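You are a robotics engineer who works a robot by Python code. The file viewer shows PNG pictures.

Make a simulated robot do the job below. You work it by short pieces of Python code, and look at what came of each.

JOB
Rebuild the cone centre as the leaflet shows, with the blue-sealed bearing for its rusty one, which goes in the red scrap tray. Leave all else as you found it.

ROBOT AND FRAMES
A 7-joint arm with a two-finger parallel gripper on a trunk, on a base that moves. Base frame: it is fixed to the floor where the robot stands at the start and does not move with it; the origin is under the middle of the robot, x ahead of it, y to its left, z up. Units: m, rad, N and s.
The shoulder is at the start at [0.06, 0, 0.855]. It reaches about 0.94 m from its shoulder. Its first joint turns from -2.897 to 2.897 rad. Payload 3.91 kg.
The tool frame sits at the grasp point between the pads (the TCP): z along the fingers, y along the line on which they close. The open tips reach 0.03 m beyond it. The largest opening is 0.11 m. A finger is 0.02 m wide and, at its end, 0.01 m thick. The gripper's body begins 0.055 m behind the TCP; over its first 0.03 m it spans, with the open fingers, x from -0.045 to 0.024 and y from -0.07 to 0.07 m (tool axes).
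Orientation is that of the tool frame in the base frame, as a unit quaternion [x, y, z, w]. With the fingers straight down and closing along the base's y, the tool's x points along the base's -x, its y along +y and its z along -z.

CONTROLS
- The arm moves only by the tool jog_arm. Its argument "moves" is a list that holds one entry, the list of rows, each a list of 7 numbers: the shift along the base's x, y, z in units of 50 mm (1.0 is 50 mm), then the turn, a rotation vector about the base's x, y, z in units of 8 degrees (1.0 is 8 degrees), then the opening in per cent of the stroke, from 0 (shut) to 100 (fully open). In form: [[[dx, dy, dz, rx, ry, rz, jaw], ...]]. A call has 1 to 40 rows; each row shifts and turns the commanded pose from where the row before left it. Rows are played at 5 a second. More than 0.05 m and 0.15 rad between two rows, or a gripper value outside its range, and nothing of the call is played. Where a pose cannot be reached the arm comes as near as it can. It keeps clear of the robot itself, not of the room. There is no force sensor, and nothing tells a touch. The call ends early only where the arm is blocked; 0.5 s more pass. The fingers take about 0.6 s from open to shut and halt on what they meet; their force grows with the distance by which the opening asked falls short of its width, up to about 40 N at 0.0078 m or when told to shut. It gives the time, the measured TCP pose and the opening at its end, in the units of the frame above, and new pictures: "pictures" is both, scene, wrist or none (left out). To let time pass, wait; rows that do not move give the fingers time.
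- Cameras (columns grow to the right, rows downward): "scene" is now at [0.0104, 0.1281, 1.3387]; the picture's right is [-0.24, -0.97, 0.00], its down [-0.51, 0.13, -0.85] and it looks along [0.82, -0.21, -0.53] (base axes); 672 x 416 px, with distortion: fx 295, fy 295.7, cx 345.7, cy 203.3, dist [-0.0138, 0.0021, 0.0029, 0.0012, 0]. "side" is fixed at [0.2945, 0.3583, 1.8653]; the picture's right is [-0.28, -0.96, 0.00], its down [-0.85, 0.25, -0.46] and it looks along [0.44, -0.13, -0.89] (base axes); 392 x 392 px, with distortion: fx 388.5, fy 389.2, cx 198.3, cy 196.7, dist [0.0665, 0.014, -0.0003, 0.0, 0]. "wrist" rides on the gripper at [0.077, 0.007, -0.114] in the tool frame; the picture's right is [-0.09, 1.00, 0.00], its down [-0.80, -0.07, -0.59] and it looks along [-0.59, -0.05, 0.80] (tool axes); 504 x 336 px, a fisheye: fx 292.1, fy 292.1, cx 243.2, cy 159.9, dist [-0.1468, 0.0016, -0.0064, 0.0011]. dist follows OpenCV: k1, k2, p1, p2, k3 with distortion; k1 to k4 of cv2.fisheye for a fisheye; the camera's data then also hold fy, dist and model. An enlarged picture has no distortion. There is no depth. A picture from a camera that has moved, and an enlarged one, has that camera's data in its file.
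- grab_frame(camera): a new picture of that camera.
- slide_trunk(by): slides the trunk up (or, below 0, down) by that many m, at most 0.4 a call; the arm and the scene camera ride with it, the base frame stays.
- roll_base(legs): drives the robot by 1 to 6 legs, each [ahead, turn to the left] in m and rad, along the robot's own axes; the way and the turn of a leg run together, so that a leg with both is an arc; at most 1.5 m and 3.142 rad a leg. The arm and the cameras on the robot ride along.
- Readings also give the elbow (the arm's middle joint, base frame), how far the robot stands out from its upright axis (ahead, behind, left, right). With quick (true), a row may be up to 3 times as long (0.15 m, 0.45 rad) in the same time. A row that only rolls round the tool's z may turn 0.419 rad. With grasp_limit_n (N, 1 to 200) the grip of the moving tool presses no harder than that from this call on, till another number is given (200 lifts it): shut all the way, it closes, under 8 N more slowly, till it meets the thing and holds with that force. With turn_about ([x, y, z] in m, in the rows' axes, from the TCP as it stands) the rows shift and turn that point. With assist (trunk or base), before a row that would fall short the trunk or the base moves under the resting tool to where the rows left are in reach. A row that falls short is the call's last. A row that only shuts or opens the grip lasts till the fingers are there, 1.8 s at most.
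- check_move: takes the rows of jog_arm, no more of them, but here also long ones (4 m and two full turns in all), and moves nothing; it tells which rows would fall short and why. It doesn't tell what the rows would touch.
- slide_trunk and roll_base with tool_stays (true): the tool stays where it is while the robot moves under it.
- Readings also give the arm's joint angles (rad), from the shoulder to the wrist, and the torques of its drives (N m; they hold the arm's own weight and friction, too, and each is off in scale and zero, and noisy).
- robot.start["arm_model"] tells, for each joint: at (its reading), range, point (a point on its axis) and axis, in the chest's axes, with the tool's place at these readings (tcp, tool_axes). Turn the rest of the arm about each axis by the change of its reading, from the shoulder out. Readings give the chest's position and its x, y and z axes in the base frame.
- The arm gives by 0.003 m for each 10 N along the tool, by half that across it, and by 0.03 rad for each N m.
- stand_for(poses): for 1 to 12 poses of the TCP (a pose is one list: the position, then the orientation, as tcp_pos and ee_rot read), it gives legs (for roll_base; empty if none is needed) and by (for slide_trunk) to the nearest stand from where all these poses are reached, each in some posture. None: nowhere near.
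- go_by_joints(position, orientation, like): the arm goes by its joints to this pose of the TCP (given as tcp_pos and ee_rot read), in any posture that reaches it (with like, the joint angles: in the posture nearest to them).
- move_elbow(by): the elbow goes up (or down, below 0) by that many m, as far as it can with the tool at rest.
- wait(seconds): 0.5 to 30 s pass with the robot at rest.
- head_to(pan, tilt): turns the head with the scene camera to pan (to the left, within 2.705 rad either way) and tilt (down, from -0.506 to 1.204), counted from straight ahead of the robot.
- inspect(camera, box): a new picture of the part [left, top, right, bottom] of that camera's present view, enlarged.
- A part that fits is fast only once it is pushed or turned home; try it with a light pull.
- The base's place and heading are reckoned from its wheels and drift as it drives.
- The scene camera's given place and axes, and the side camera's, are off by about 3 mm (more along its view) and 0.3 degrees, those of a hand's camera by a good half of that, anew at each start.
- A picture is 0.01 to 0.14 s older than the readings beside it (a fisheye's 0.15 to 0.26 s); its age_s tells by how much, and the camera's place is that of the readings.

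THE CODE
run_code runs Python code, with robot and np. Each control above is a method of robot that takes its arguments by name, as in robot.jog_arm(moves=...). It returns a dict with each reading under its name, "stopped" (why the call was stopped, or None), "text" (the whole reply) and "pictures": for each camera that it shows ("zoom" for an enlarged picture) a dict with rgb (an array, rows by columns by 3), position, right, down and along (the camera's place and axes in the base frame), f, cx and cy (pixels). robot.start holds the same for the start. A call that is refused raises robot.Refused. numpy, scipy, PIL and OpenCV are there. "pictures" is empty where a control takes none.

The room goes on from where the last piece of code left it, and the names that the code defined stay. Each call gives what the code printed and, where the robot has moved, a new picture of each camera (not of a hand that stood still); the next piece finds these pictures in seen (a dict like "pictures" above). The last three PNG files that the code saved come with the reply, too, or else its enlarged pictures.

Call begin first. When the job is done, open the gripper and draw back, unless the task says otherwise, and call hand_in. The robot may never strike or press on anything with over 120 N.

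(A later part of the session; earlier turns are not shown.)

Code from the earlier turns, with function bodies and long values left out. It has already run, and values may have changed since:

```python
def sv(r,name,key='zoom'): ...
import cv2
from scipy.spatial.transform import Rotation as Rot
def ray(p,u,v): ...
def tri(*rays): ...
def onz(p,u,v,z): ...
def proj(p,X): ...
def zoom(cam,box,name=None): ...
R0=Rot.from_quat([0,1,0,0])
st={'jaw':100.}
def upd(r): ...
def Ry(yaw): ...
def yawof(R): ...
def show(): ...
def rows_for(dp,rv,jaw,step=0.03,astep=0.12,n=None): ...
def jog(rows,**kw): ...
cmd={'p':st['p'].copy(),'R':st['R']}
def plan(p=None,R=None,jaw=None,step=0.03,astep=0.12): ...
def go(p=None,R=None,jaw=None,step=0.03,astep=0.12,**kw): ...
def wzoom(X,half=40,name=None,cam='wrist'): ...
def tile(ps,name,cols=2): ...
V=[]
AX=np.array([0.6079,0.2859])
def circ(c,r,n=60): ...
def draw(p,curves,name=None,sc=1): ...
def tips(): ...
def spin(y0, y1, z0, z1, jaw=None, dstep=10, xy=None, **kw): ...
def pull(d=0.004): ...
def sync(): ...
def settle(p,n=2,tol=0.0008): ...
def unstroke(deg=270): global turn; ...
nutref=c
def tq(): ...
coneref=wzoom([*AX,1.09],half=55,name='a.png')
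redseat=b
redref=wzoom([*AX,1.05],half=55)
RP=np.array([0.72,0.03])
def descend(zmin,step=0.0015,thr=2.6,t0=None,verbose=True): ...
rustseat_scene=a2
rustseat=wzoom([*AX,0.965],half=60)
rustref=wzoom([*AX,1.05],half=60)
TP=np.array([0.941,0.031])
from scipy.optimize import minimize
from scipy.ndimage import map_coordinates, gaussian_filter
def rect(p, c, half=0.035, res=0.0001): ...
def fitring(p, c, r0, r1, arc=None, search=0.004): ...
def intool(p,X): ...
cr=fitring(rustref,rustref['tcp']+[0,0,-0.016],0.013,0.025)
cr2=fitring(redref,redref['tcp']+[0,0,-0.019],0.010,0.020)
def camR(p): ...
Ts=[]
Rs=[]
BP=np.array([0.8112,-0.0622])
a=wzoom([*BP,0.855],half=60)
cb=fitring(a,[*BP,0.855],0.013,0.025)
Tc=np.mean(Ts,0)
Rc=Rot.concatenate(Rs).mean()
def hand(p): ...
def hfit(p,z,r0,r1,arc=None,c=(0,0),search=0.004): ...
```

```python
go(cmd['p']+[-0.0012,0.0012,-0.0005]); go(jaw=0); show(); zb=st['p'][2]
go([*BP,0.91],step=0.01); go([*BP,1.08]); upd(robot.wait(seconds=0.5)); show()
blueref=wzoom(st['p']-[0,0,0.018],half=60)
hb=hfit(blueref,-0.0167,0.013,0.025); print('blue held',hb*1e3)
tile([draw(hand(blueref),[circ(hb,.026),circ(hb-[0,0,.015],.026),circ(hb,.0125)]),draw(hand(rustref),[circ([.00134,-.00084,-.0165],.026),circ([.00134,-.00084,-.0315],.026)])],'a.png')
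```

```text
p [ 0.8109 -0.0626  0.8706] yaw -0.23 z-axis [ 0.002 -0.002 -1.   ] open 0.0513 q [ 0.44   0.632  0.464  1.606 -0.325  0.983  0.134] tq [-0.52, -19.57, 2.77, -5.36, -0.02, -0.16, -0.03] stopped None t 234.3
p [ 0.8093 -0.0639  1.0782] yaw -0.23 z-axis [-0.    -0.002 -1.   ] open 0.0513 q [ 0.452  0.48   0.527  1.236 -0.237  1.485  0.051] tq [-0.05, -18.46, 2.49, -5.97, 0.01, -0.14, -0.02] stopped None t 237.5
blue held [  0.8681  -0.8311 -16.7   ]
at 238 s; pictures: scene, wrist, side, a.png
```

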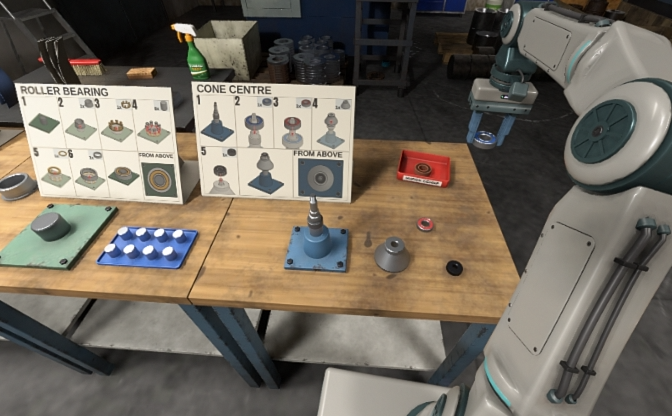

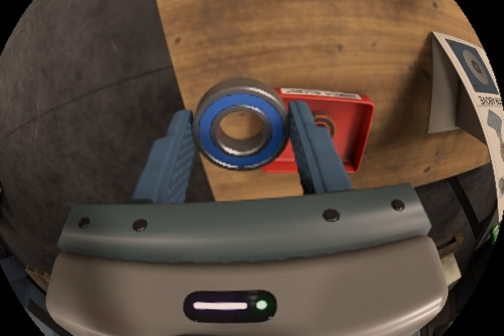

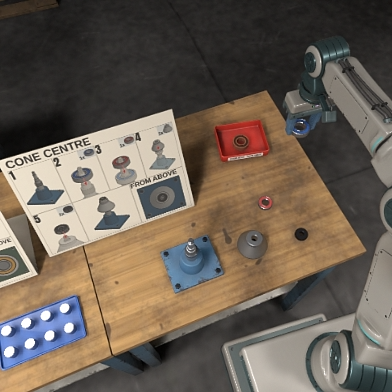

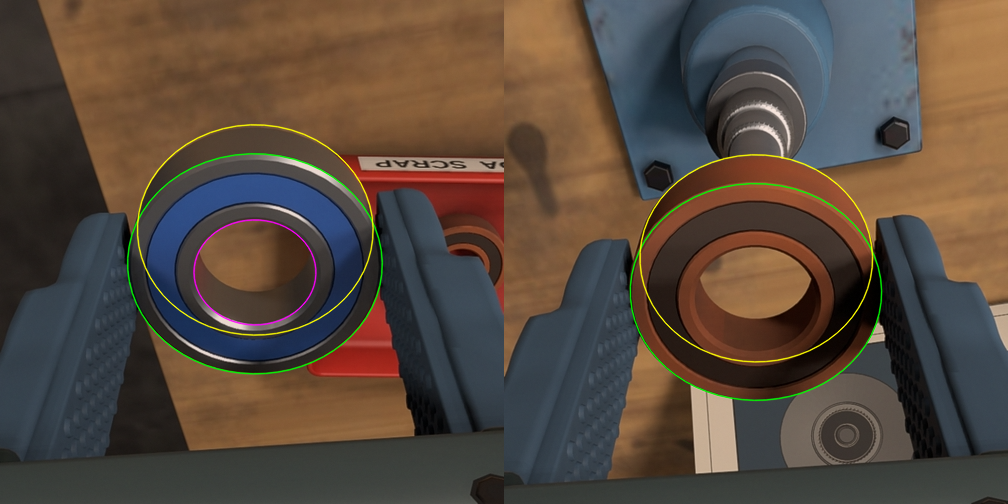

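```python
A2=np.array([0.6078,0.2856])
go([*A2,1.08]); upd(robot.wait(seconds=0.5)); show(); go([*A2,1.062],step=0.01); show()
settle([*A2,1.062],n=1,tol=0.0015)
t0=tq()
for z in (1.05,1.035,1.02,1.01,1.004):
    go([*A2,z],step=0.005); print(z,st['p'],tq()-t0)
    if st['p'][2]-z>0.004: break
c=wzoom([*AX,0.98],half=60,name='a.png'); b2=wzoom([*AX,0.97],half=30,cam='scene',name='b.png')
```

```text
p [0.6102 0.2835 1.0812] yaw -0.23 z-axis [-0.    -0.002 -1.   ] open 0.0513 q [-0.005  0.206  0.801  1.637 -0.152  1.363  0.834] tq [-0.57, -11.85, 1.41, -6.45, 0.03, -0.01, 0.0] stopped None t 241.3
p [0.6087 0.2843 1.062 ] yaw -0.23 z-axis [-0.    -0.002 -1.   ] open 0.0513 q [-0.009  0.211  0.796  1.686 -0.157  1.312  0.841] tq [-0.18, -11.68, 1.55, -6.43, 0.04, -0.08, 0.0] stopped None t 242.0
1.05 [0.606  0.2859 1.0503] [-0.1   0.41  0.   -0.05 -0.06  0.06  0.03]
1.035 [0.6079 0.2851 1.0346] [ 0.06  0.39 -0.3  -0.03 -0.05 -0.04 -0.03]
1.02 [0.607  0.2855 1.0212] [-0.24 -0.29  0.18  0.02 -0.02  0.    0.04]
1.01 [0.6051 0.2868 1.0108] [-0.22  0.48 -0.13  0.15 -0.09 -0.07  0.  ]
1.004 [0.6061 0.2848 1.004 ] [-0.54 -0.23  0.42  0.23 -0.06  0.03  0.04]
at 247 s; pictures: scene, wrist, side, a.png, b.png
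```

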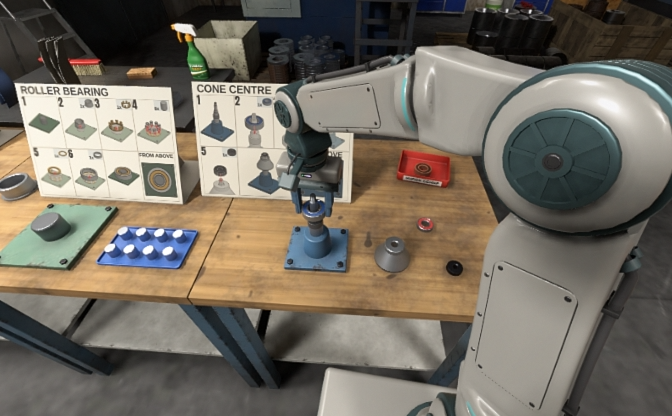

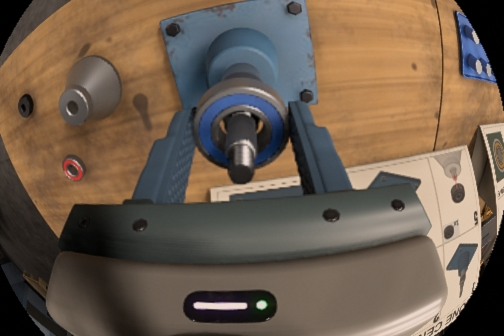

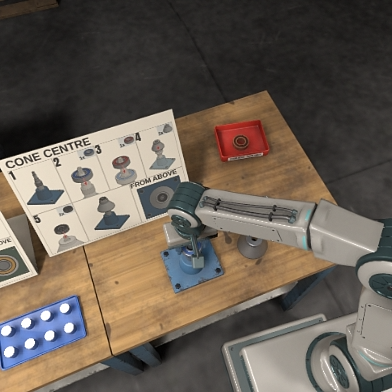

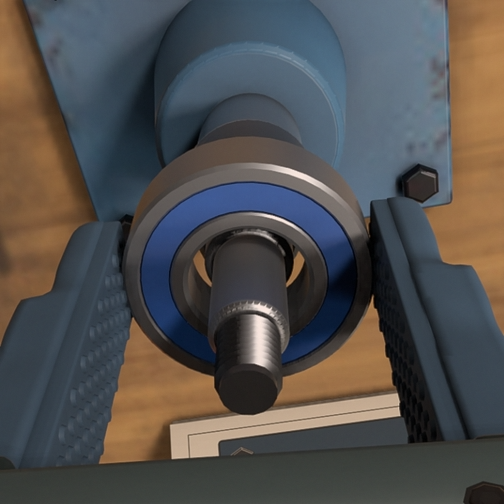

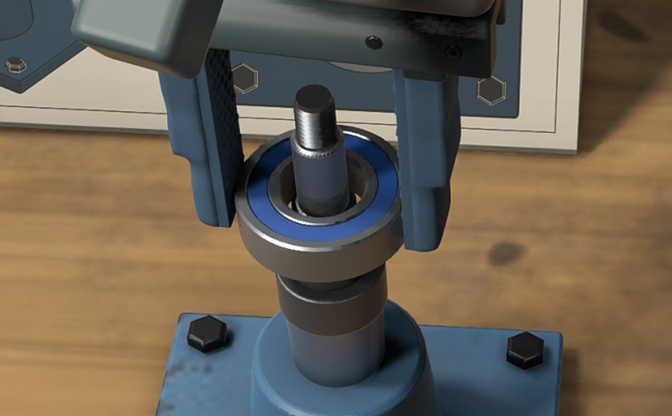

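```python
def tippos(p,z=None):
    z=p['tcp'][2] if z is None else z
    return hfit(p,1.0217-z,0.0040,0.0068,arc=(-100,100),c=(0.0005,-0.0008))
print('tip',tippos(c)*1e3,'blue',hfit(c,-0.0167,0.0145,0.025,arc=(40,320))*1e3)
print('ref: redseat tip',tippos(redseat)*1e3)
go(cmd['p']+[0.0016,0.0002,-0.003]); show()
c=wzoom([*AX,0.98],half=60); print('tip',tippos(c)*1e3)
draw(hand(c),[circ(tippos(c),.005)],'a.png')
```

```text
tip [ 1.7339 -0.8481 17.7   ] blue [  0.9738  -0.7938 -16.7   ]
ref: redseat tip [ 1.9695 -0.7682 23.5   ]
p [0.6085 0.2851 1.0018] yaw -0.23 z-axis [-0.    -0.002 -1.   ] open 0.0513 q [-0.037  0.26   0.773  1.812 -0.199  1.152  0.881] tq [-0.18, -12.5, 1.86, -5.84, 0.1, -0.13, -0.08] stopped None t 247.9
tip [ 1.1675 -1.363  19.9   ]
at 248 s; pictures: scene, wrist, side, a.png
```

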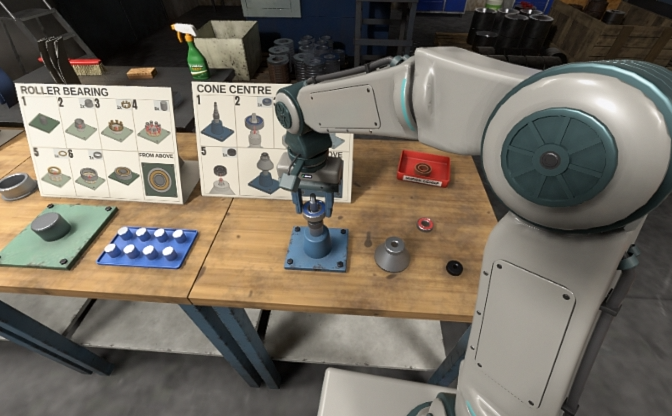

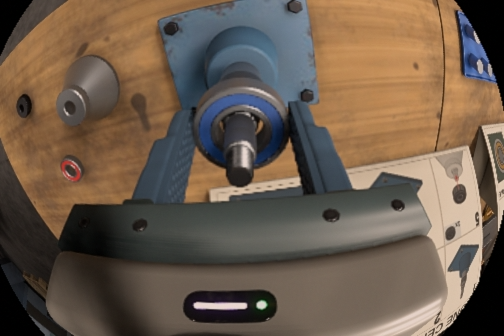

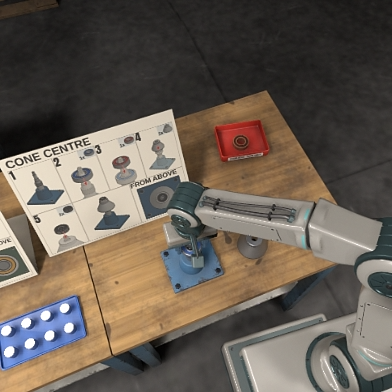

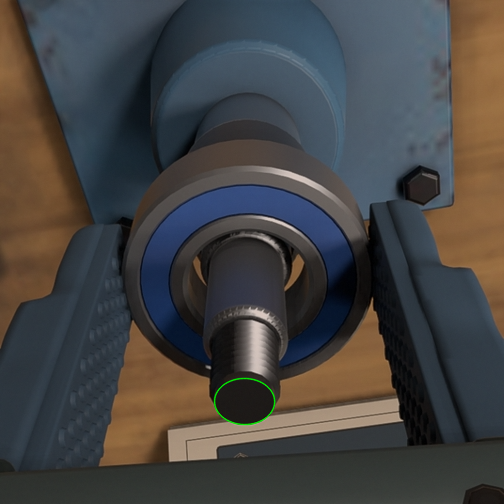

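```python
go(cmd['p']+[-0.0006,-0.0005,-0.001]); show()
print(descend(0.976,thr=3.5)); show()
c=wzoom([*AX,0.965],half=60); b2=wzoom([*AX,0.97],half=30,cam='scene')
tile([rustseat,c],'a.png'); tile([rustseat_scene,b2],'b.png')
```

```text
p [0.6078 0.2847 1.0001] yaw -0.23 z-axis [-0.    -0.002 -1.   ] open 0.0513 q [-0.038  0.258  0.773  1.815 -0.197  1.148  0.881] tq [-0.04, -12.28, 2.17, -6.11, 0.08, -0.1, -0.01] stopped None t 248.4
0.9985 [0.6079 0.2832 1.0001] lag 1.6 [-0.44  0.42 -0.21  0.1  -0.07 -0.01  0.01]
0.9970 [0.608  0.285  0.9976] lag 0.6 [-0.13  0.89 -0.66 -0.03 -0.14  0.    0.  ]
0.9955 [0.6077 0.2847 0.9969] lag 1.4 [-0.17  0.7  -0.66  0.01 -0.22  0.03 -0.02]
0.9940 [0.6074 0.2862 0.9925] lag -1.5 [ 0.48  0.78 -1.4   0.08 -0.34  0.3  -0.05]
0.9925 [0.6082 0.2857 0.9916] lag -0.9 [ 0.62  0.76 -1.41 -0.84 -0.4  -0.21 -0.03]
0.9910 [0.6073 0.2848 0.9902] lag -0.8 [ 0.56 -0.24 -1.01  0.04 -0.32  0.06  0.01]
0.9895 [0.6077 0.2856 0.9898] lag 0.3 [ 0.48  0.7  -1.63  0.29 -0.45  0.37  0.12]
0.9880 [0.6067 0.285  0.9895] lag 1.5 [ 0.76  0.47 -2.   -0.15 -0.59  0.12  0.01]
0.9865 [0.6062 0.2863 0.9862] lag -0.3 [ 0.51  0.34 -0.86  0.31 -0.13  0.04  0.  ]
0.9850 [0.6061 0.2845 0.9854] lag 0.4 [ 0.68  0.53 -1.75  0.41 -0.46  0.38 -0.01]
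0.9835 [0.6072 0.2849 0.9844] lag 0.9 [ 1.22  0.51 -1.37  1.   -0.34  0.31 -0.01]
0.9820 [0.6072 0.2849 0.9844] lag 2.4 [ 0.35  2.74 -2.19  1.76 -0.49  0.36  0.  ]
True
p [0.6072 0.2849 0.9844] yaw -0.23 z-axis [ 0.  0. -1.] open 0.0513 q [-0.047  0.276  0.764  1.845 -0.213  1.105  0.895] tq [0.31, -9.54, -0.02, -4.35, -0.41, 0.26, -0.01] stopped None t 254.4
at 254 s; pictures: scene, wrist, side, a.png, b.png
```

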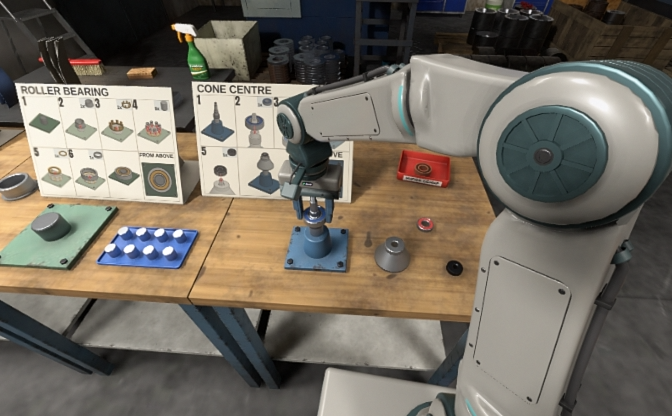

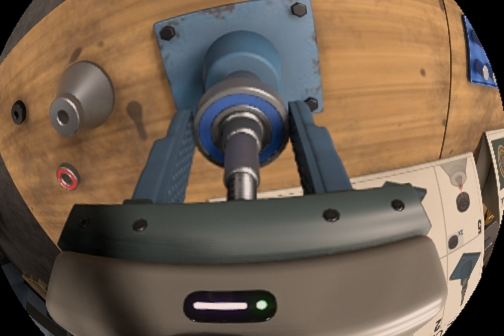

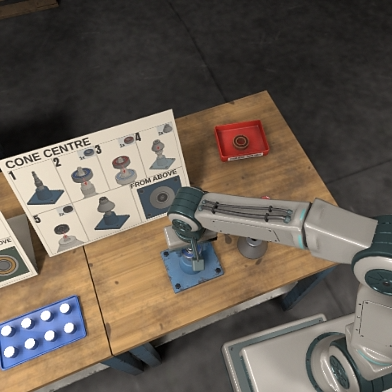

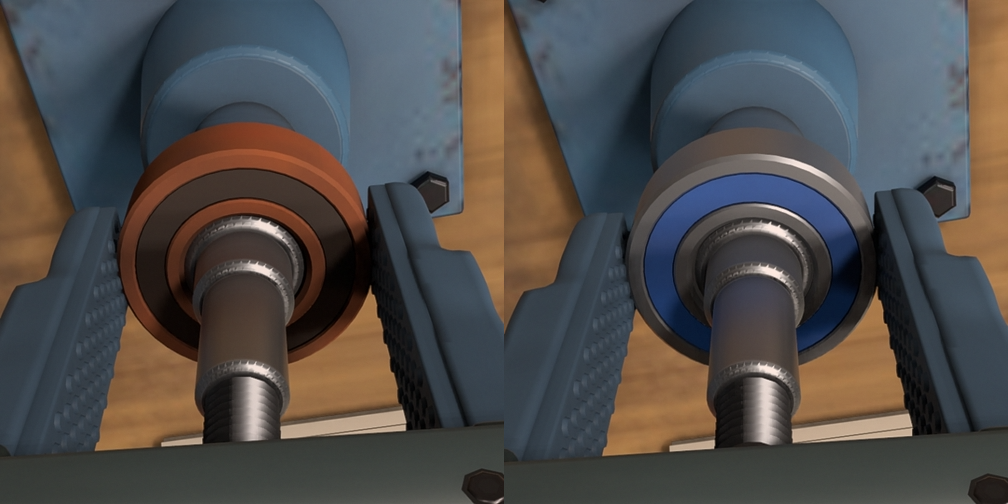

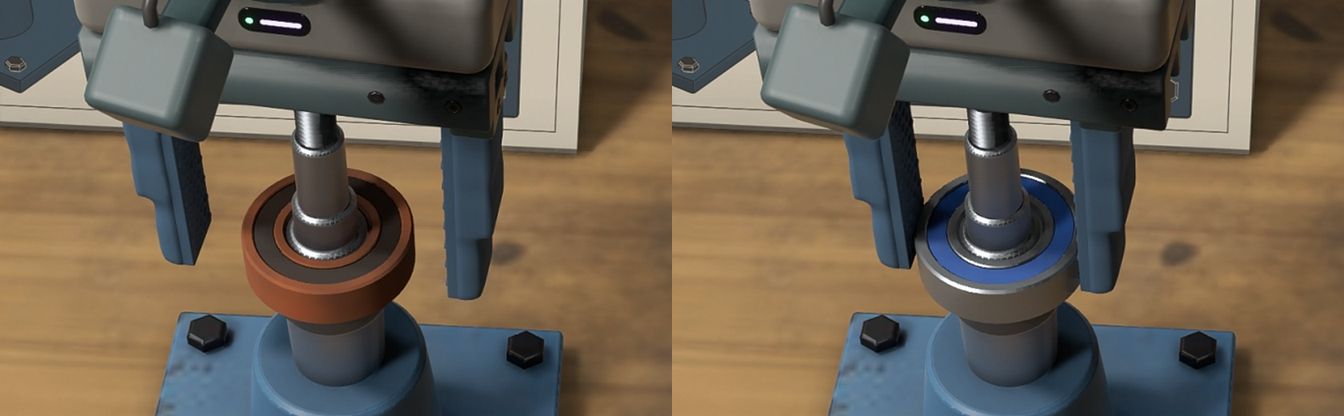

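```python
go(cmd['p']+[0,0,-0.002]); show(); go(cmd['p']+[0,0,0.003]); go(jaw=70); show()
b2=wzoom([*AX,0.97],half=30,cam='scene')
print('cmd-meas',cmd['p']-st['p'])
go([*cmd['p'][:2],1.08],step=0.015); 
go([*RP,1.06],jaw=62); go([*RP,0.90]); settle([0.7222,0.0307,0.885]); go([0.7222,0.0307,0.875]); show()
a=wzoom([*RP,0.852],half=55)
print('red',hfit(a,0.852-st['p'][2],0.010,0.020)*1e3)
tile([rustseat_scene,b2],'b.png')
```

```text
p [0.6072 0.2849 0.9844] yaw -0.23 z-axis [ 0.  0. -1.] open 0.0513 q [-0.049  0.278  0.764  1.845 -0.213  1.105  0.895] tq [0.1, -7.85, -0.44, -3.01, -0.43, 0.17, 0.06] stopped None t 254.8
p [0.6079 0.2834 0.9836] yaw -0.23 z-axis [-0.002  0.    -1.   ] open 0.0771 q [-0.047  0.278  0.761  1.847 -0.213  1.103  0.892] tq [-0.25, -12.42, 2.1, -5.85, 0.07, -0.01, 0.03] stopped None t 256.2
cmd-meas [ 0.0009  0.0019 -0.0006]
p [0.7226 0.0313 0.8757] yaw -0.23 z-axis [ 0.  0. -1.] open 0.0683 q [ 0.347  0.429  0.506  1.941 -0.276  0.84   0.311] tq [-0.54, -14.29, 1.57, -4.92, -0.04, -0.12, 0.04] stopped None t 265.8
red [ -1.356   -1.3109 -23.7   ]
at 266 s; pictures: scene, wrist, side, b.png
```

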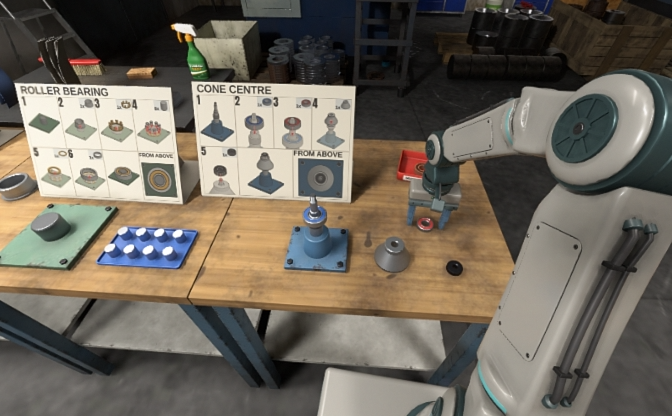

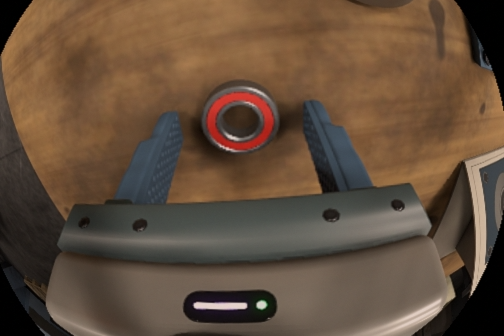

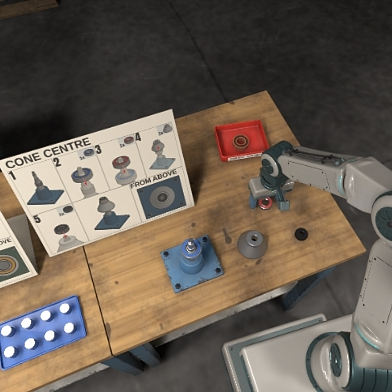

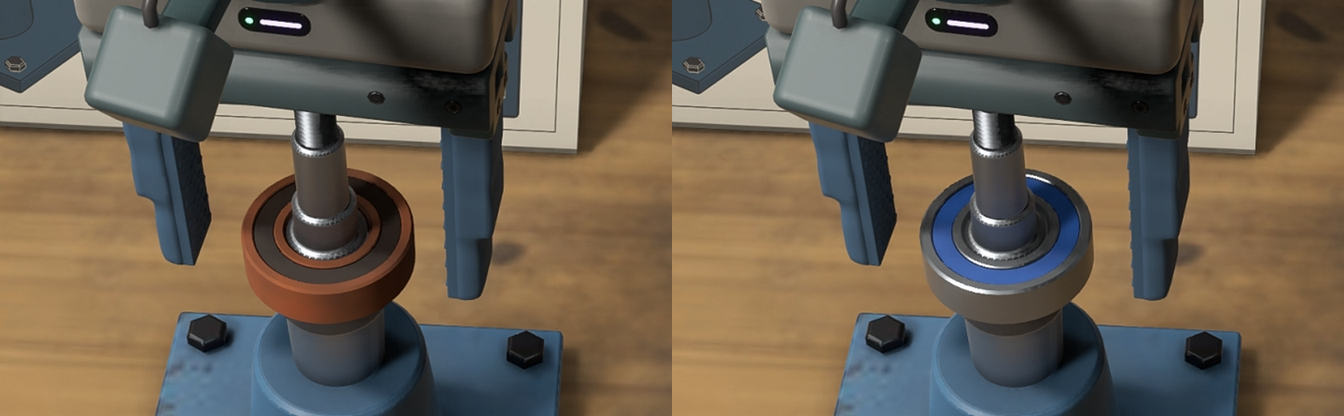

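```python
go(cmd['p']+[-0.0013,-0.0004,-0.004]); show()
go(jaw=0); show(); zr=st['p'][2]
go([*cmd['p'][:2],0.91],step=0.01); go([*RP,1.08]); go([*A2,1.08]); upd(robot.wait(seconds=0.5)); show()
red2=wzoom(st['p']-[0,0,0.03],half=55)
def fitz(p,z,r0,r1,redge):
    pass
hr=hfit(red2,0.8503-zr,0.010,0.020); print('red held',hr*1e3)
tile([draw(hand(red2),[circ(hr,.021),circ(hr-[0,0,.012],.021),circ(hr,.010)]),draw(hand(redref),[circ([.00103,-.00095,-.020],.021),circ([.00103,-.00095,-.032],.021)])],'a.png')
```

```text
p [0.7217 0.0295 0.8714] yaw -0.23 z-axis [-0.002  0.    -1.   ] open 0.0683 q [ 0.346  0.435  0.503  1.948 -0.279  0.829  0.314] tq [-0.78, -14.61, 1.6, -4.7, -0.03, -0.09, 0.07] stopped None t 266.4
p [0.7221 0.0301 0.8702] yaw -0.23 z-axis [-0.002  0.    -1.   ] open 0.0409 q [ 0.347  0.435  0.501  1.95  -0.279  0.827  0.312] tq [-0.46, -14.97, 1.84, -5.16, -0.04, -0.01, 0.01] stopped None t 267.4
p [0.6086 0.285  1.0815] yaw -0.23 z-axis [-0.002  0.    -1.   ] open 0.0409 q [-0.016  0.204  0.794  1.635 -0.148  1.367  0.834] tq [-0.38, -11.14, 1.24, -6.33, -0.01, -0.06, -0.01] stopped None t 273.4
red held [  1.1955  -0.9741 -19.9   ]
at 273 s; pictures: scene, wrist, side, a.png
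```

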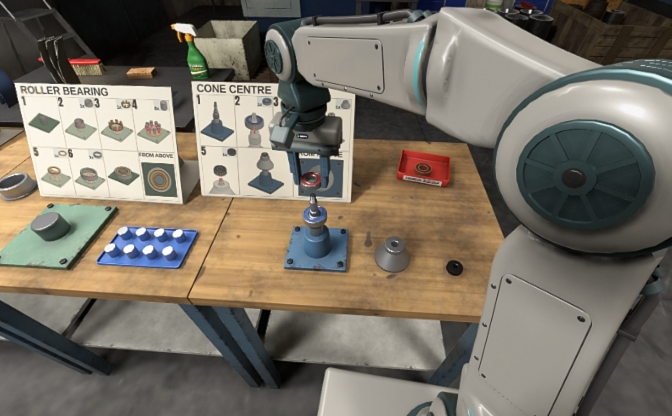

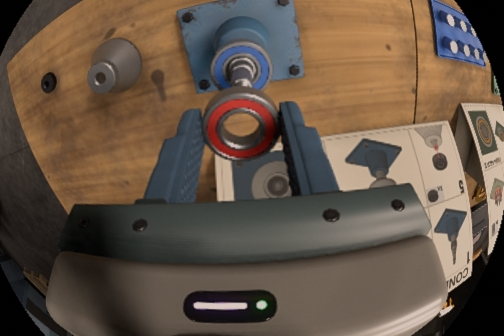

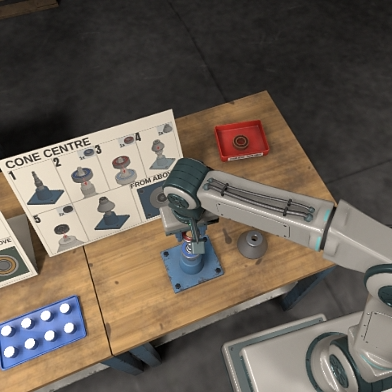

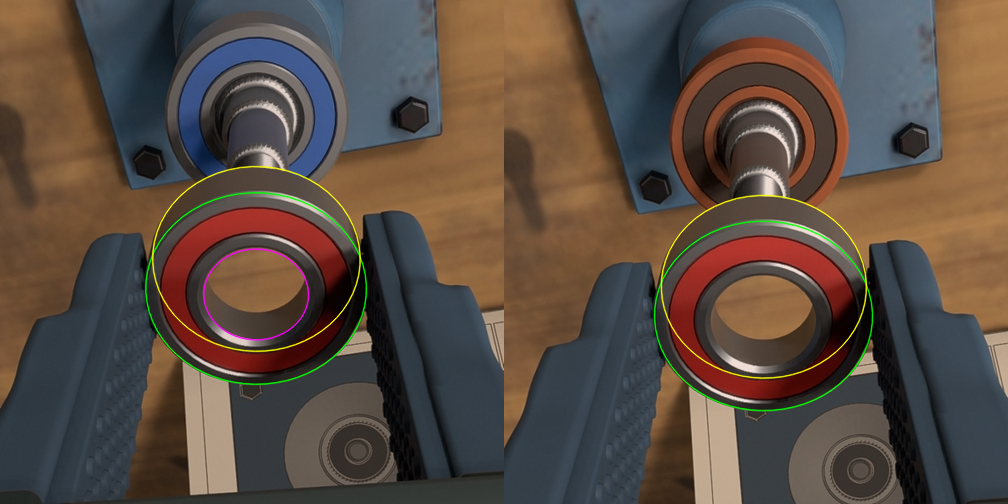

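```python
A2=np.array([0.6076,0.2857])
ps=[]
for z in (1.072,1.066,1.060):
    go([*A2,z],step=0.005); ps.append(st['p']-cmd['p'])
e=np.mean(ps,0); print('mean err',e)
cmd['p']=cmd['p']+e; go([*A2,1.058]); t0=tq()
for z in (1.05,1.04,1.03,1.02,1.015):
    go([*A2,z],step=0.005); print(z,st['p'],tq()-t0)
    if st['p'][2]-z>0.004: break
c=wzoom([*AX,0.99],half=55); print('tip',tippos(c)*1e3)
draw(hand(c),[circ(tippos(c),.005)],'a.png')
```

```text
mean err [ 0.0016  0.0001 -0.0002]
1.05 [0.6075 0.2858 1.0505] [-0.58  0.41  0.01  0.06 -0.14  0.01  0.07]
1.04 [0.6068 0.2853 1.0407] [-0.12 -0.26  0.35  0.1  -0.09  0.05  0.01]
1.03 [0.6058 0.2855 1.0302] [ 0.27 -0.51 -0.18 -0.18 -0.05  0.02 -0.05]
1.02 [0.6082 0.285  1.0196] [-0.25  0.14  0.31  0.08 -0.08  0.    0.03]
1.015 [0.6066 0.2854 1.0171] [ 0.38 -0.18  0.08  0.3  -0.07  0.04 -0.03]
tip [2.2019 0.0906 4.6   ]
at 281 s; pictures: scene, wrist, side, a.png
```

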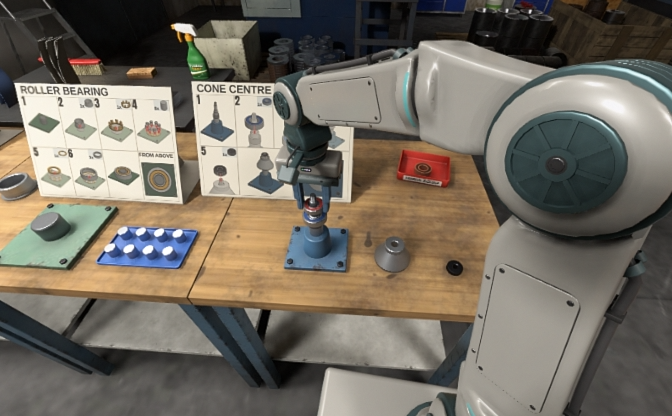

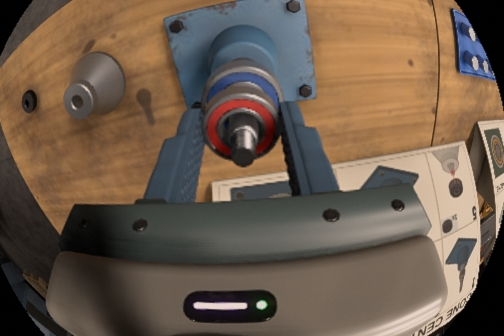

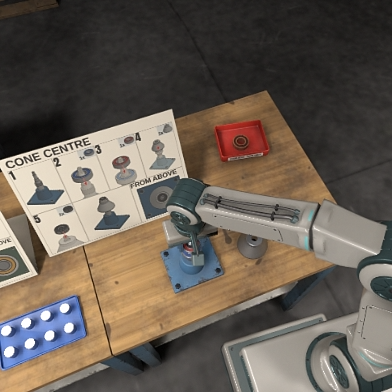

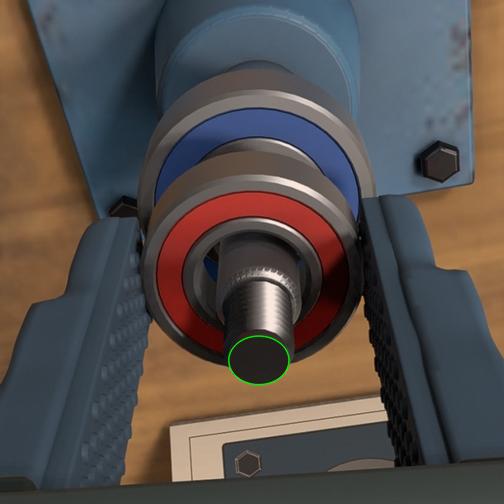

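```python
go(cmd['p']+[0,0.001,-0.002]); show()
print(descend(0.992,thr=3.5)); show()
c=wzoom([*AX,0.975],half=55); b2=wzoom([*AX,0.98],half=30,cam='scene',name='b.png')
tile([redseat,c],'a.png')
```

```text
p [0.606  0.2846 1.0146] yaw -0.23 z-axis [-0.002  0.    -1.   ] open 0.0409 q [-0.038  0.246  0.771  1.785 -0.183  1.187  0.871] tq [-0.24, -11.44, 1.7, -6.61, -0.01, 0.01, 0.05] stopped None t 281.1
1.0115 [0.6064 0.2862 1.0131] lag 1.6 [-0.33 -0.58 -0.22  0.79  0.05 -0.06 -0.01]
1.0100 [0.6081 0.2864 1.0109] lag 0.9 [-0.03 -0.05  0.02  0.28 -0.02 -0.1  -0.03]
1.0085 [0.6077 0.2851 1.009 ] lag 0.5 [-0.02 -0.52 -0.18  0.71  0.06 -0.12 -0.07]
1.0070 [0.6077 0.2867 1.0076] lag 0.6 [-0.16 -0.13 -0.14  0.83  0.12 -0.1  -0.07]
1.0055 [0.6076 0.2865 1.0081] lag 2.6 [-0.66  1.12  0.18  1.04  0.23 -0.05 -0.08]
1.0040 [0.608  0.2871 1.0046] lag 0.6 [-0.27 -0.07  0.41  0.55  0.18 -0.19 -0.05]
1.0025 [0.6075 0.2851 1.0041] lag 1.6 [-0.4  -0.17  0.23  0.72  0.1  -0.14 -0.05]
1.0010 [0.6077 0.2849 1.0018] lag 0.8 [-0.55 -0.13  0.28  0.27  0.02 -0.07 -0.01]
0.9995 [0.6086 0.2856 0.9998] lag 0.3 [-0.31 -0.01  0.09  0.6   0.05 -0.22  0.  ]
0.9980 [0.6079 0.2851 0.9989] lag 0.9 [-0.3  -0.16  0.06  0.56  0.08 -0.18 -0.04]
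0.9965 [0.6082 0.2854 0.9974] lag 0.9 [-0.07  0.07  0.37  0.6   0.21  0.   -0.12]
0.9950 [0.6083 0.2854 0.9974] lag 2.4 [-0.94  2.13  0.64  1.85  0.29 -0.52 -0.06]
True
p [0.6083 0.2854 0.9974] yaw -0.23 z-axis [-0.002  0.    -1.   ] open 0.0409 q [-0.049  0.264  0.763  1.815 -0.199  1.143  0.885] tq [-1.18, -9.31, 2.34, -4.76, 0.28, -0.51, -0.01] stopped None t 287.1
at 287 s; pictures: scene, wrist, side, b.png, a.png
```

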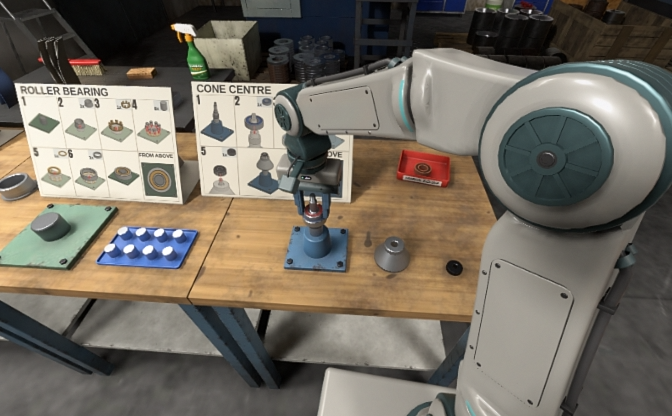

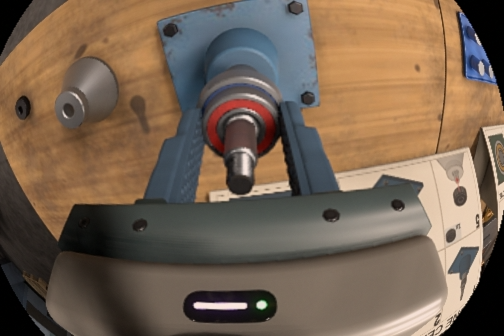

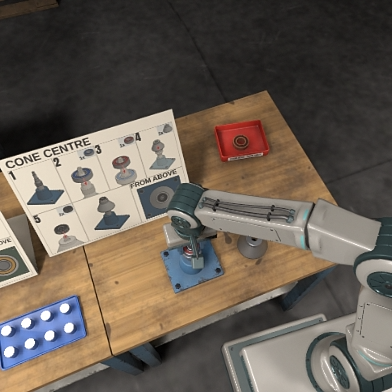

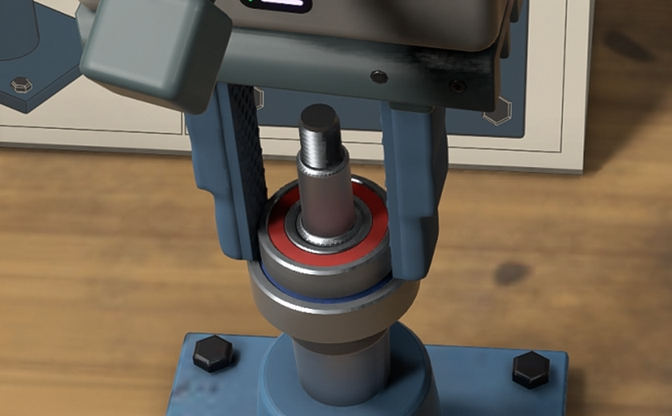

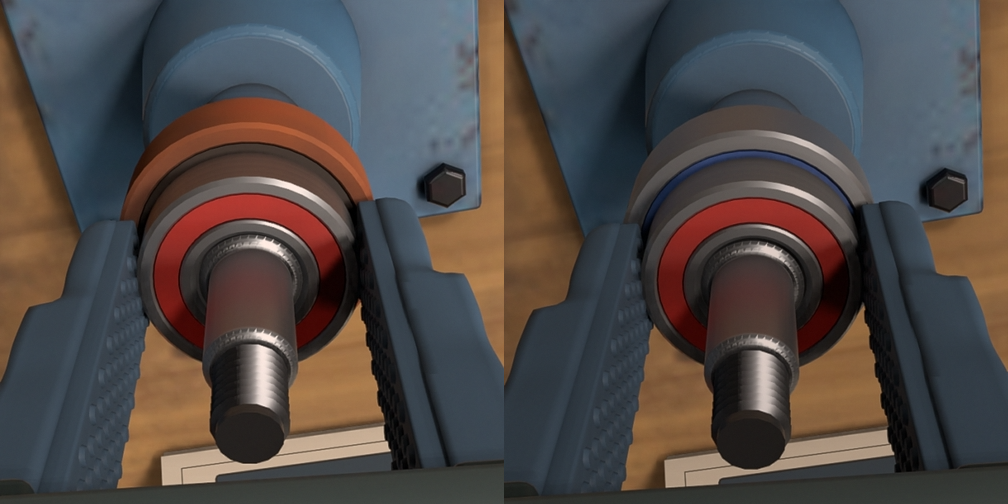

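```python
go(cmd['p']+[0,0,-0.0015]); go(cmd['p']+[0,0,0.0035]); go(jaw=62); show()
redback=wzoom([*AX,0.98],half=30,cam='scene',name='b.png')
go([*cmd['p'][:2],1.08],step=0.015)
CP=np.array([0.6110,0.1095])
go([*CP,1.08],jaw=66); go([*CP,0.94]); settle([*CP,0.925]); go([*CP,0.9145]); show()
a=wzoom([*CP,0.893],half=55)
h0=hfit(coneref,-0.0215,0.006,0.0225); h1=hfit(a,-0.0215,0.006,0.0225); print(h0*1e3,h1*1e3)
tile([draw(hand(coneref),[circ(h0,.022),circ(h0-[0,0,.045],.042)]),draw(hand(a),[circ(h1,.022),circ(h1-[0,0,.045],.042)])],'a.png')
```

```text
p [0.607  0.2874 0.998 ] yaw -0.23 z-axis [-0.002 -0.002 -1.   ] open 0.068 q [-0.052  0.265  0.763  1.813 -0.201  1.147  0.888] tq [-0.21, -11.75, 1.79, -5.77, 0.06, -0.11, -0.04] stopped None t 288.5
p [0.6103 0.1095 0.9139] yaw -0.23 z-axis [-0.002  0.    -1.   ] open 0.0732 q [ 0.276  0.129  0.614  2.206 -0.101  0.833  0.408] tq [-0.62, -9.43, 0.17, -5.0, 0.06, -0.05, -0.08] stopped None t 295.1
[  2.1717  -1.2263 -21.5   ] [  1.3294  -0.2332 -21.5   ]
at 295 s; pictures: scene, wrist, side, b.png, a.png
```

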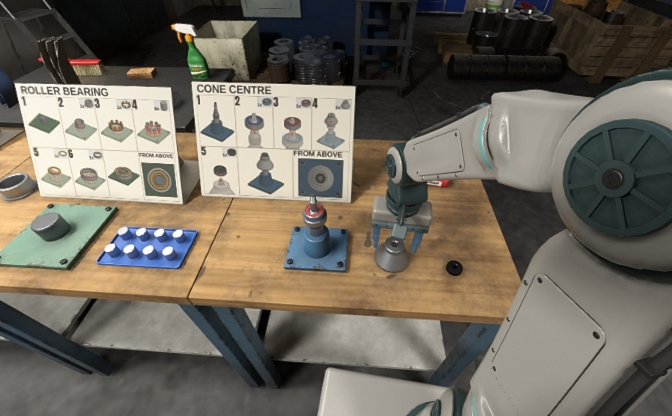

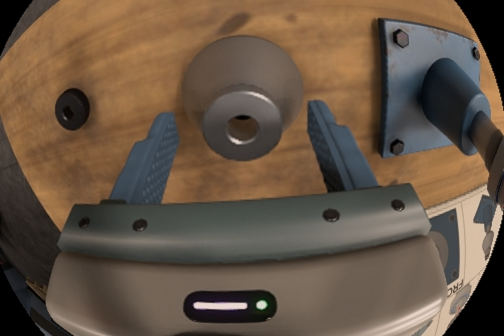

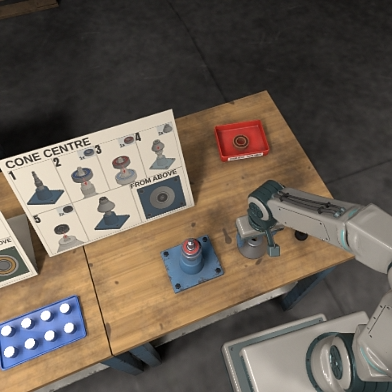

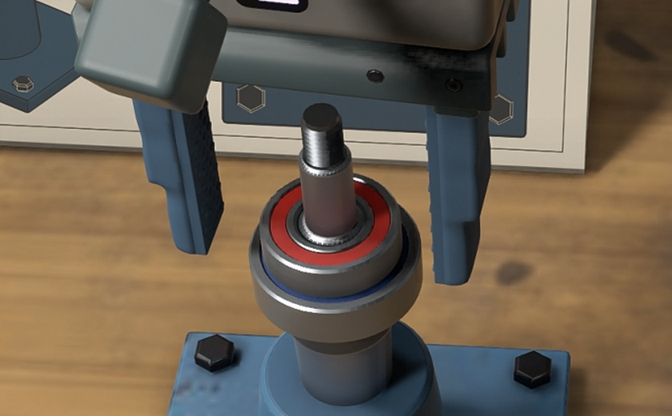

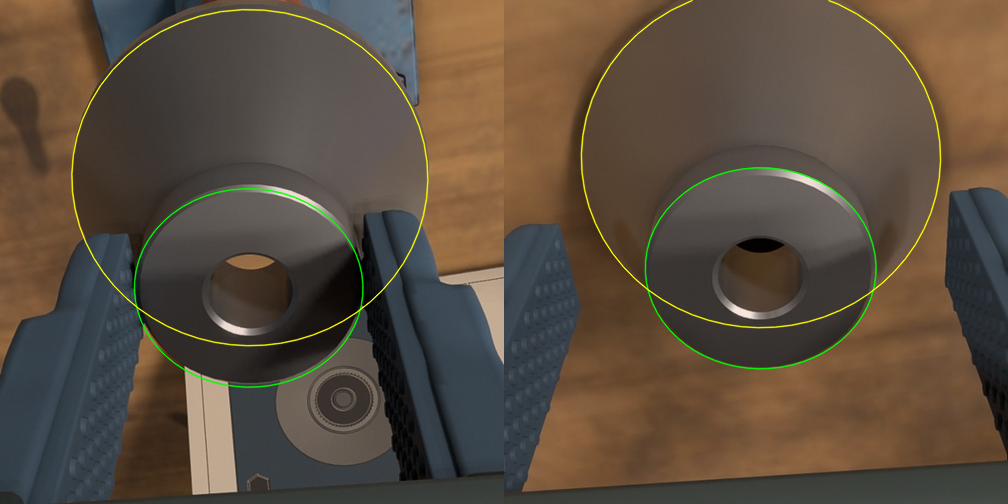

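```python
go(cmd['p']+[0,0.0006,0]); go(jaw=0); show(); zc=st['p'][2]
go([*cmd['p'][:2],0.94],step=0.006); go([*CP,1.125],step=0.02); go([*A2,1.125],step=0.015); upd(robot.wait(seconds=0.5)); show()
cone2=wzoom([*AX,1.09],half=55)
h2=hfit(cone2,-0.0215,0.006,0.010); h0=hfit(coneref,-0.0215,0.006,0.010); print(h0*1e3,h2*1e3)
tile([draw(hand(coneref),[circ(h0,.022),circ(h0-[0,0,.051],.042)]),draw(hand(cone2),[circ(h2,.022),circ(h2-[0,0,.051],.042)])],'a.png')
b2=wzoom([*AX,1.01],half=40,cam='scene',name='b.png')
```

```text
p [0.6105 0.1095 0.9136] yaw -0.23 z-axis [-0.002  0.    -1.   ] open 0.0439 q [ 0.274  0.131  0.613  2.206 -0.101  0.831  0.41 ] tq [-0.29, -9.32, 0.89, -5.11, 0.33, -0.11, -0.15] stopped None t 296.5
p [0.6079 0.2857 1.1249] yaw -0.23 z-axis [-0.    -0.002 -1.   ] open 0.0439 q [-0.033  0.192  0.782  1.522 -0.134  1.484  0.824] tq [-0.48, -14.21, 1.98, -8.42, 0.01, -0.05, -0.01] stopped None t 303.9
[  2.2719  -1.1358 -21.5   ] [  2.635   -1.1134 -21.5   ]
at 304 s; pictures: scene, wrist, side, a.png, b.png
```

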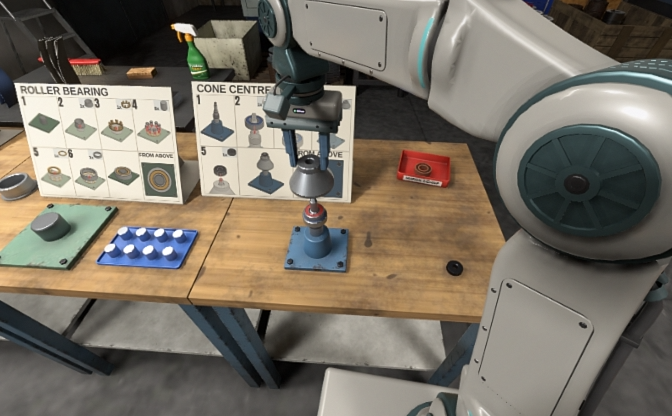

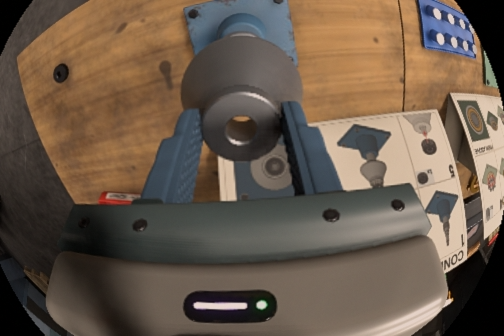

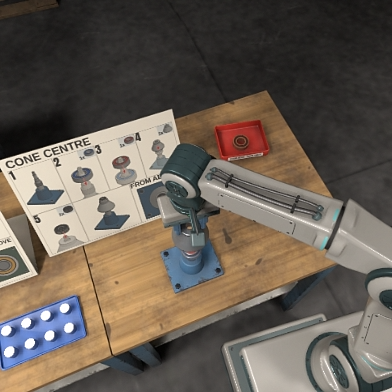

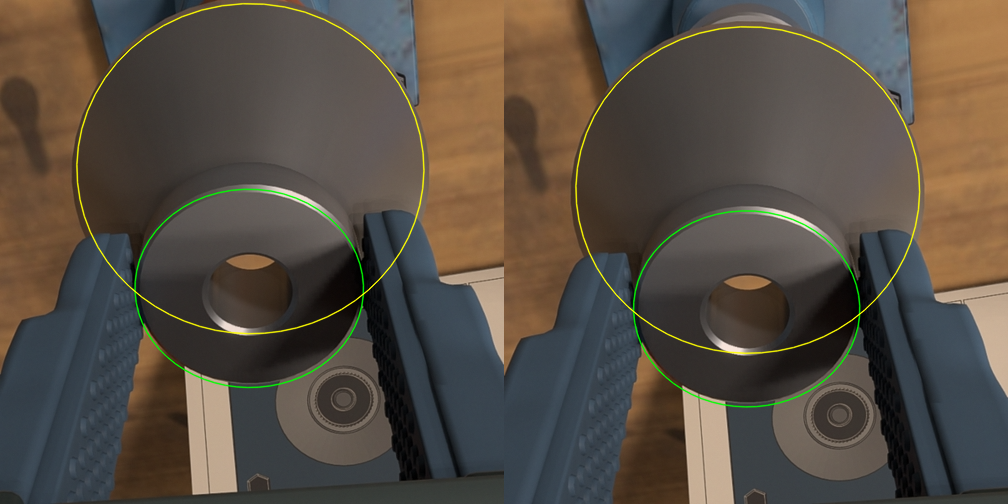

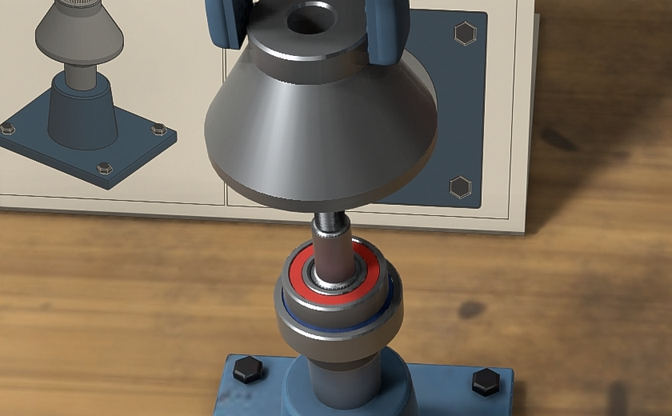

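```python
A3=np.array([0.6068,0.2860])
ps=[]
for z in (1.118,1.112,1.106,1.100):
    go([*A3,z],step=0.005); ps.append(st['p']-cmd['p'])
e=np.mean(ps,0); print('mean err',e)
cmd['p']=cmd['p']+e; go([*A3,1.096]); t0=tq()
print(descend(1.060,step=0.004,thr=3.0,t0=t0)); 
if cmd['p'][2]<1.063: print(descend(1.020,step=0.002,thr=4.0,t0=t0))
show()
c=wzoom([*AX,1.0],half=55,name='a.png'); b2=wzoom([*AX,0.99],half=30,cam='scene',name='b.png')
```

```text
mean err [-0.0001  0.0004 -0.0011]
1.0920 [0.6059 0.2863 1.0916] lag -0.4 [ 0.1   0.81 -0.16 -0.34 -0.1  -0.1   0.12]
1.0880 [0.6068 0.2857 1.0878] lag -0.2 [-0.59  0.28  0.02  0.33  0.01 -0.13  0.13]
1.0840 [0.6048 0.2854 1.0842] lag 0.2 [-0.55  0.85 -0.26  0.07 -0.11 -0.04  0.12]
1.0800 [0.6053 0.2853 1.0807] lag 0.7 [-0.04  0.38 -0.15 -0.2  -0.03 -0.08  0.07]
1.0760 [0.6081 0.2861 1.0755] lag -0.5 [ 0.17  0.19 -0.06 -0.06  0.01  0.04  0.06]
1.0720 [0.6072 0.284  1.0727] lag 0.7 [-0.19  1.21 -0.1   0.15 -0.12 -0.05  0.15]
1.0680 [0.6067 0.2849 1.0679] lag -0.1 [ 0.47 -0.19 -0.22  0.28  0.08 -0.08  0.05]
1.0640 [0.6078 0.2866 1.0628] lag -1.2 [-0.16  0.44  0.18  0.18 -0.04 -0.05  0.08]
1.0600 [0.6056 0.2844 1.0602] lag 0.2 [-0.06  0.49 -0.13  0.16 -0.06 -0.02  0.11]
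False
1.0580 [0.6062 0.2859 1.0584] lag 0.4 [-0.54 -0.15  0.07  0.54  0.04 -0.11  0.1 ]
1.0560 [0.6074 0.2867 1.0577] lag 1.7 [ 0.03  0.4  -0.05  0.37 -0.07 -0.03  0.14]
1.0540 [0.6067 0.2864 1.0544] lag 0.4 [ 0.68  0.17  0.03  0.28 -0.03 -0.07  0.04]
1.0520 [0.6072 0.2853 1.0521] lag 0.1 [ 0.31 -0.06 -0.02  0.37 -0.06 -0.01  0.1 ]
1.0500 [0.6057 0.286  1.0501] lag 0.1 [-0.19 -0.44 -0.05  0.15 -0.06 -0.04  0.1 ]
1.0480 [0.6054 0.2863 1.0476] lag -0.4 [ 0.11  0.23 -0.02 -0.22 -0.07 -0.04  0.07]
1.0460 [0.6075 0.2852 1.0459] lag -0.1 [ 0.07  0.17 -0.08  0.17 -0.2  -0.11  0.14]
1.0440 [0.6072 0.2859 1.0434] lag -0.6 [ 0.21  0.41 -0.33 -0.01 -0.13 -0.22  0.09]
1.0420 [0.6057 0.2862 1.0423] lag 0.3 [-0.21  0.55  0.2   0.04 -0.09  0.01  0.09]
1.0400 [0.6059 0.2864 1.0399] lag -0.1 [-0.04  0.4   0.04  0.34 -0.09  0.01  0.06]
1.0380 [0.6066 0.2848 1.0363] lag -1.7 [-0.27  0.48 -0.08  0.13 -0.04 -0.12  0.1 ]
1.0360 [0.6058 0.2849 1.0357] lag -0.3 [-0.27  0.49  0.07  0.14 -0.02 -0.17  0.15]
1.0340 [0.6065 0.2859 1.0335] lag -0.5 [-0.32 -0.49  0.16  0.25 -0.08 -0.07  0.1 ]
1.0320 [0.6061 0.2847 1.0317] lag -0.3 [-0.26 -0.56  0.44  0.2  -0.02 -0.02  0.14]
1.0300 [0.6065 0.2846 1.03  ] lag 0.0 [ 0.46 -0.45 -0.06  0.94  0.    0.3   0.06]
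1.0280 [0.6057 0.2847 1.0282] lag 0.2 [-0.11  0.67 -0.48  1.15 -0.15  0.47  0.16]
1.0260 [0.6058 0.2842 1.0271] lag 1.1 [-0.14  1.23 -0.47  1.63 -0.08  0.75  0.09]
1.0240 [0.6058 0.2842 1.0271] lag 3.1 [ 0.54  2.35 -1.14  1.8  -0.33  0.26  0.07]
True
p [0.6058 0.2842 1.0271] yaw -0.23 z-axis [ 0.  0. -1.] open 0.0439 q [-0.005  0.232  0.806  1.768 -0.178  1.216  0.866] tq [0.2, -11.75, 1.04, -6.78, -0.27, 0.25, -0.01] stopped None t 322.9
at 323 s; pictures: scene, wrist, side, a.png, b.png
```

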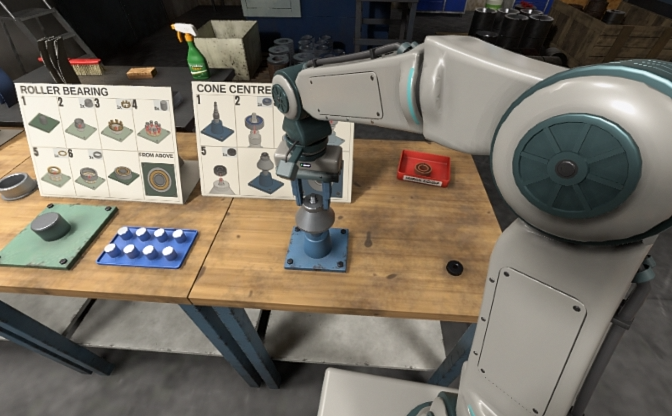

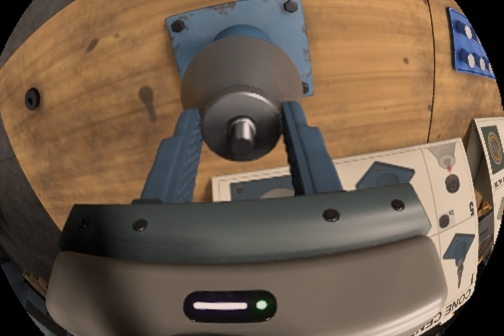

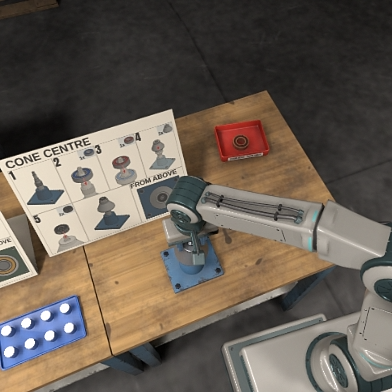

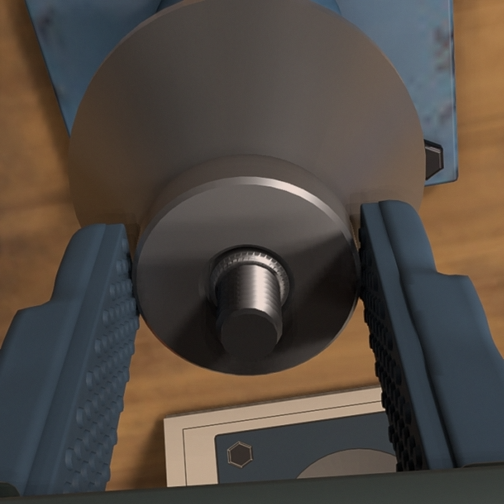

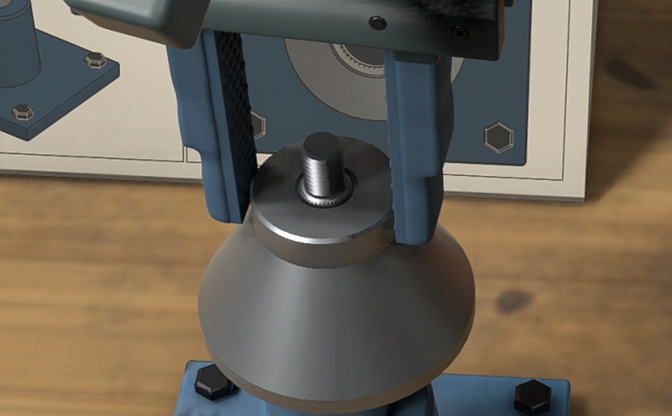

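```python
go(cmd['p']+[0,0,-0.002]); show(); go(cmd['p']+[0,0,0.005]); go(jaw=65); show()
c=wzoom([*AX,1.0],half=55); b2=wzoom([*AX,0.99],half=30,cam='scene',name='b.png')
go([*cmd['p'][:2],1.08],step=0.015)
NP=np.array([0.6008,-0.0303])
go([*NP,1.08],jaw=55); go([*NP,0.90]); settle([*NP,0.885]); go([*NP,0.8735]); show()
a=wzoom([*NP,0.852],half=50)
h0=hfit(nutref,-0.021,0.005,0.008); h1=hfit(a,-0.021,0.005,0.008); print(h0*1e3,h1*1e3)
tile([c,draw(hand(nutref),[circ(h0,.0165),circ(h0,.006)]),draw(hand(a),[circ(h1,.0165),circ(h1,.006)])],'a.png',3)
```

```text
p [0.6058 0.2842 1.0271] yaw -0.23 z-axis [ 0.  0. -1.] open 0.0439 q [-0.007  0.232  0.806  1.768 -0.178  1.216  0.866] tq [-0.06, -10.0, 0.34, -4.87, -0.28, 0.2, 0.02] stopped None t 323.2
p [0.6049 0.2853 1.0274] yaw -0.23 z-axis [ 0.  0. -1.] open 0.0715 q [-0.009  0.234  0.805  1.763 -0.178  1.22   0.867] tq [-0.34, -11.09, 1.82, -6.19, -0.01, 0.01, 0.02] stopped None t 325.1
p [ 0.6006 -0.0309  0.8725] yaw -0.34 z-axis [-0.002  0.    -1.   ] open 0.0607 q [ 0.457  0.141  0.38   2.334 -0.082  0.681 -0.01 ] tq [-0.86, -10.13, -0.39, -4.4, 0.08, -0.08, 0.01] stopped None t 332.3
[  1.6889  -1.2113 -21.    ] [  4.1277  -0.8964 -21.    ]
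at 332 s; pictures: scene, wrist, side, b.png, a.png
```

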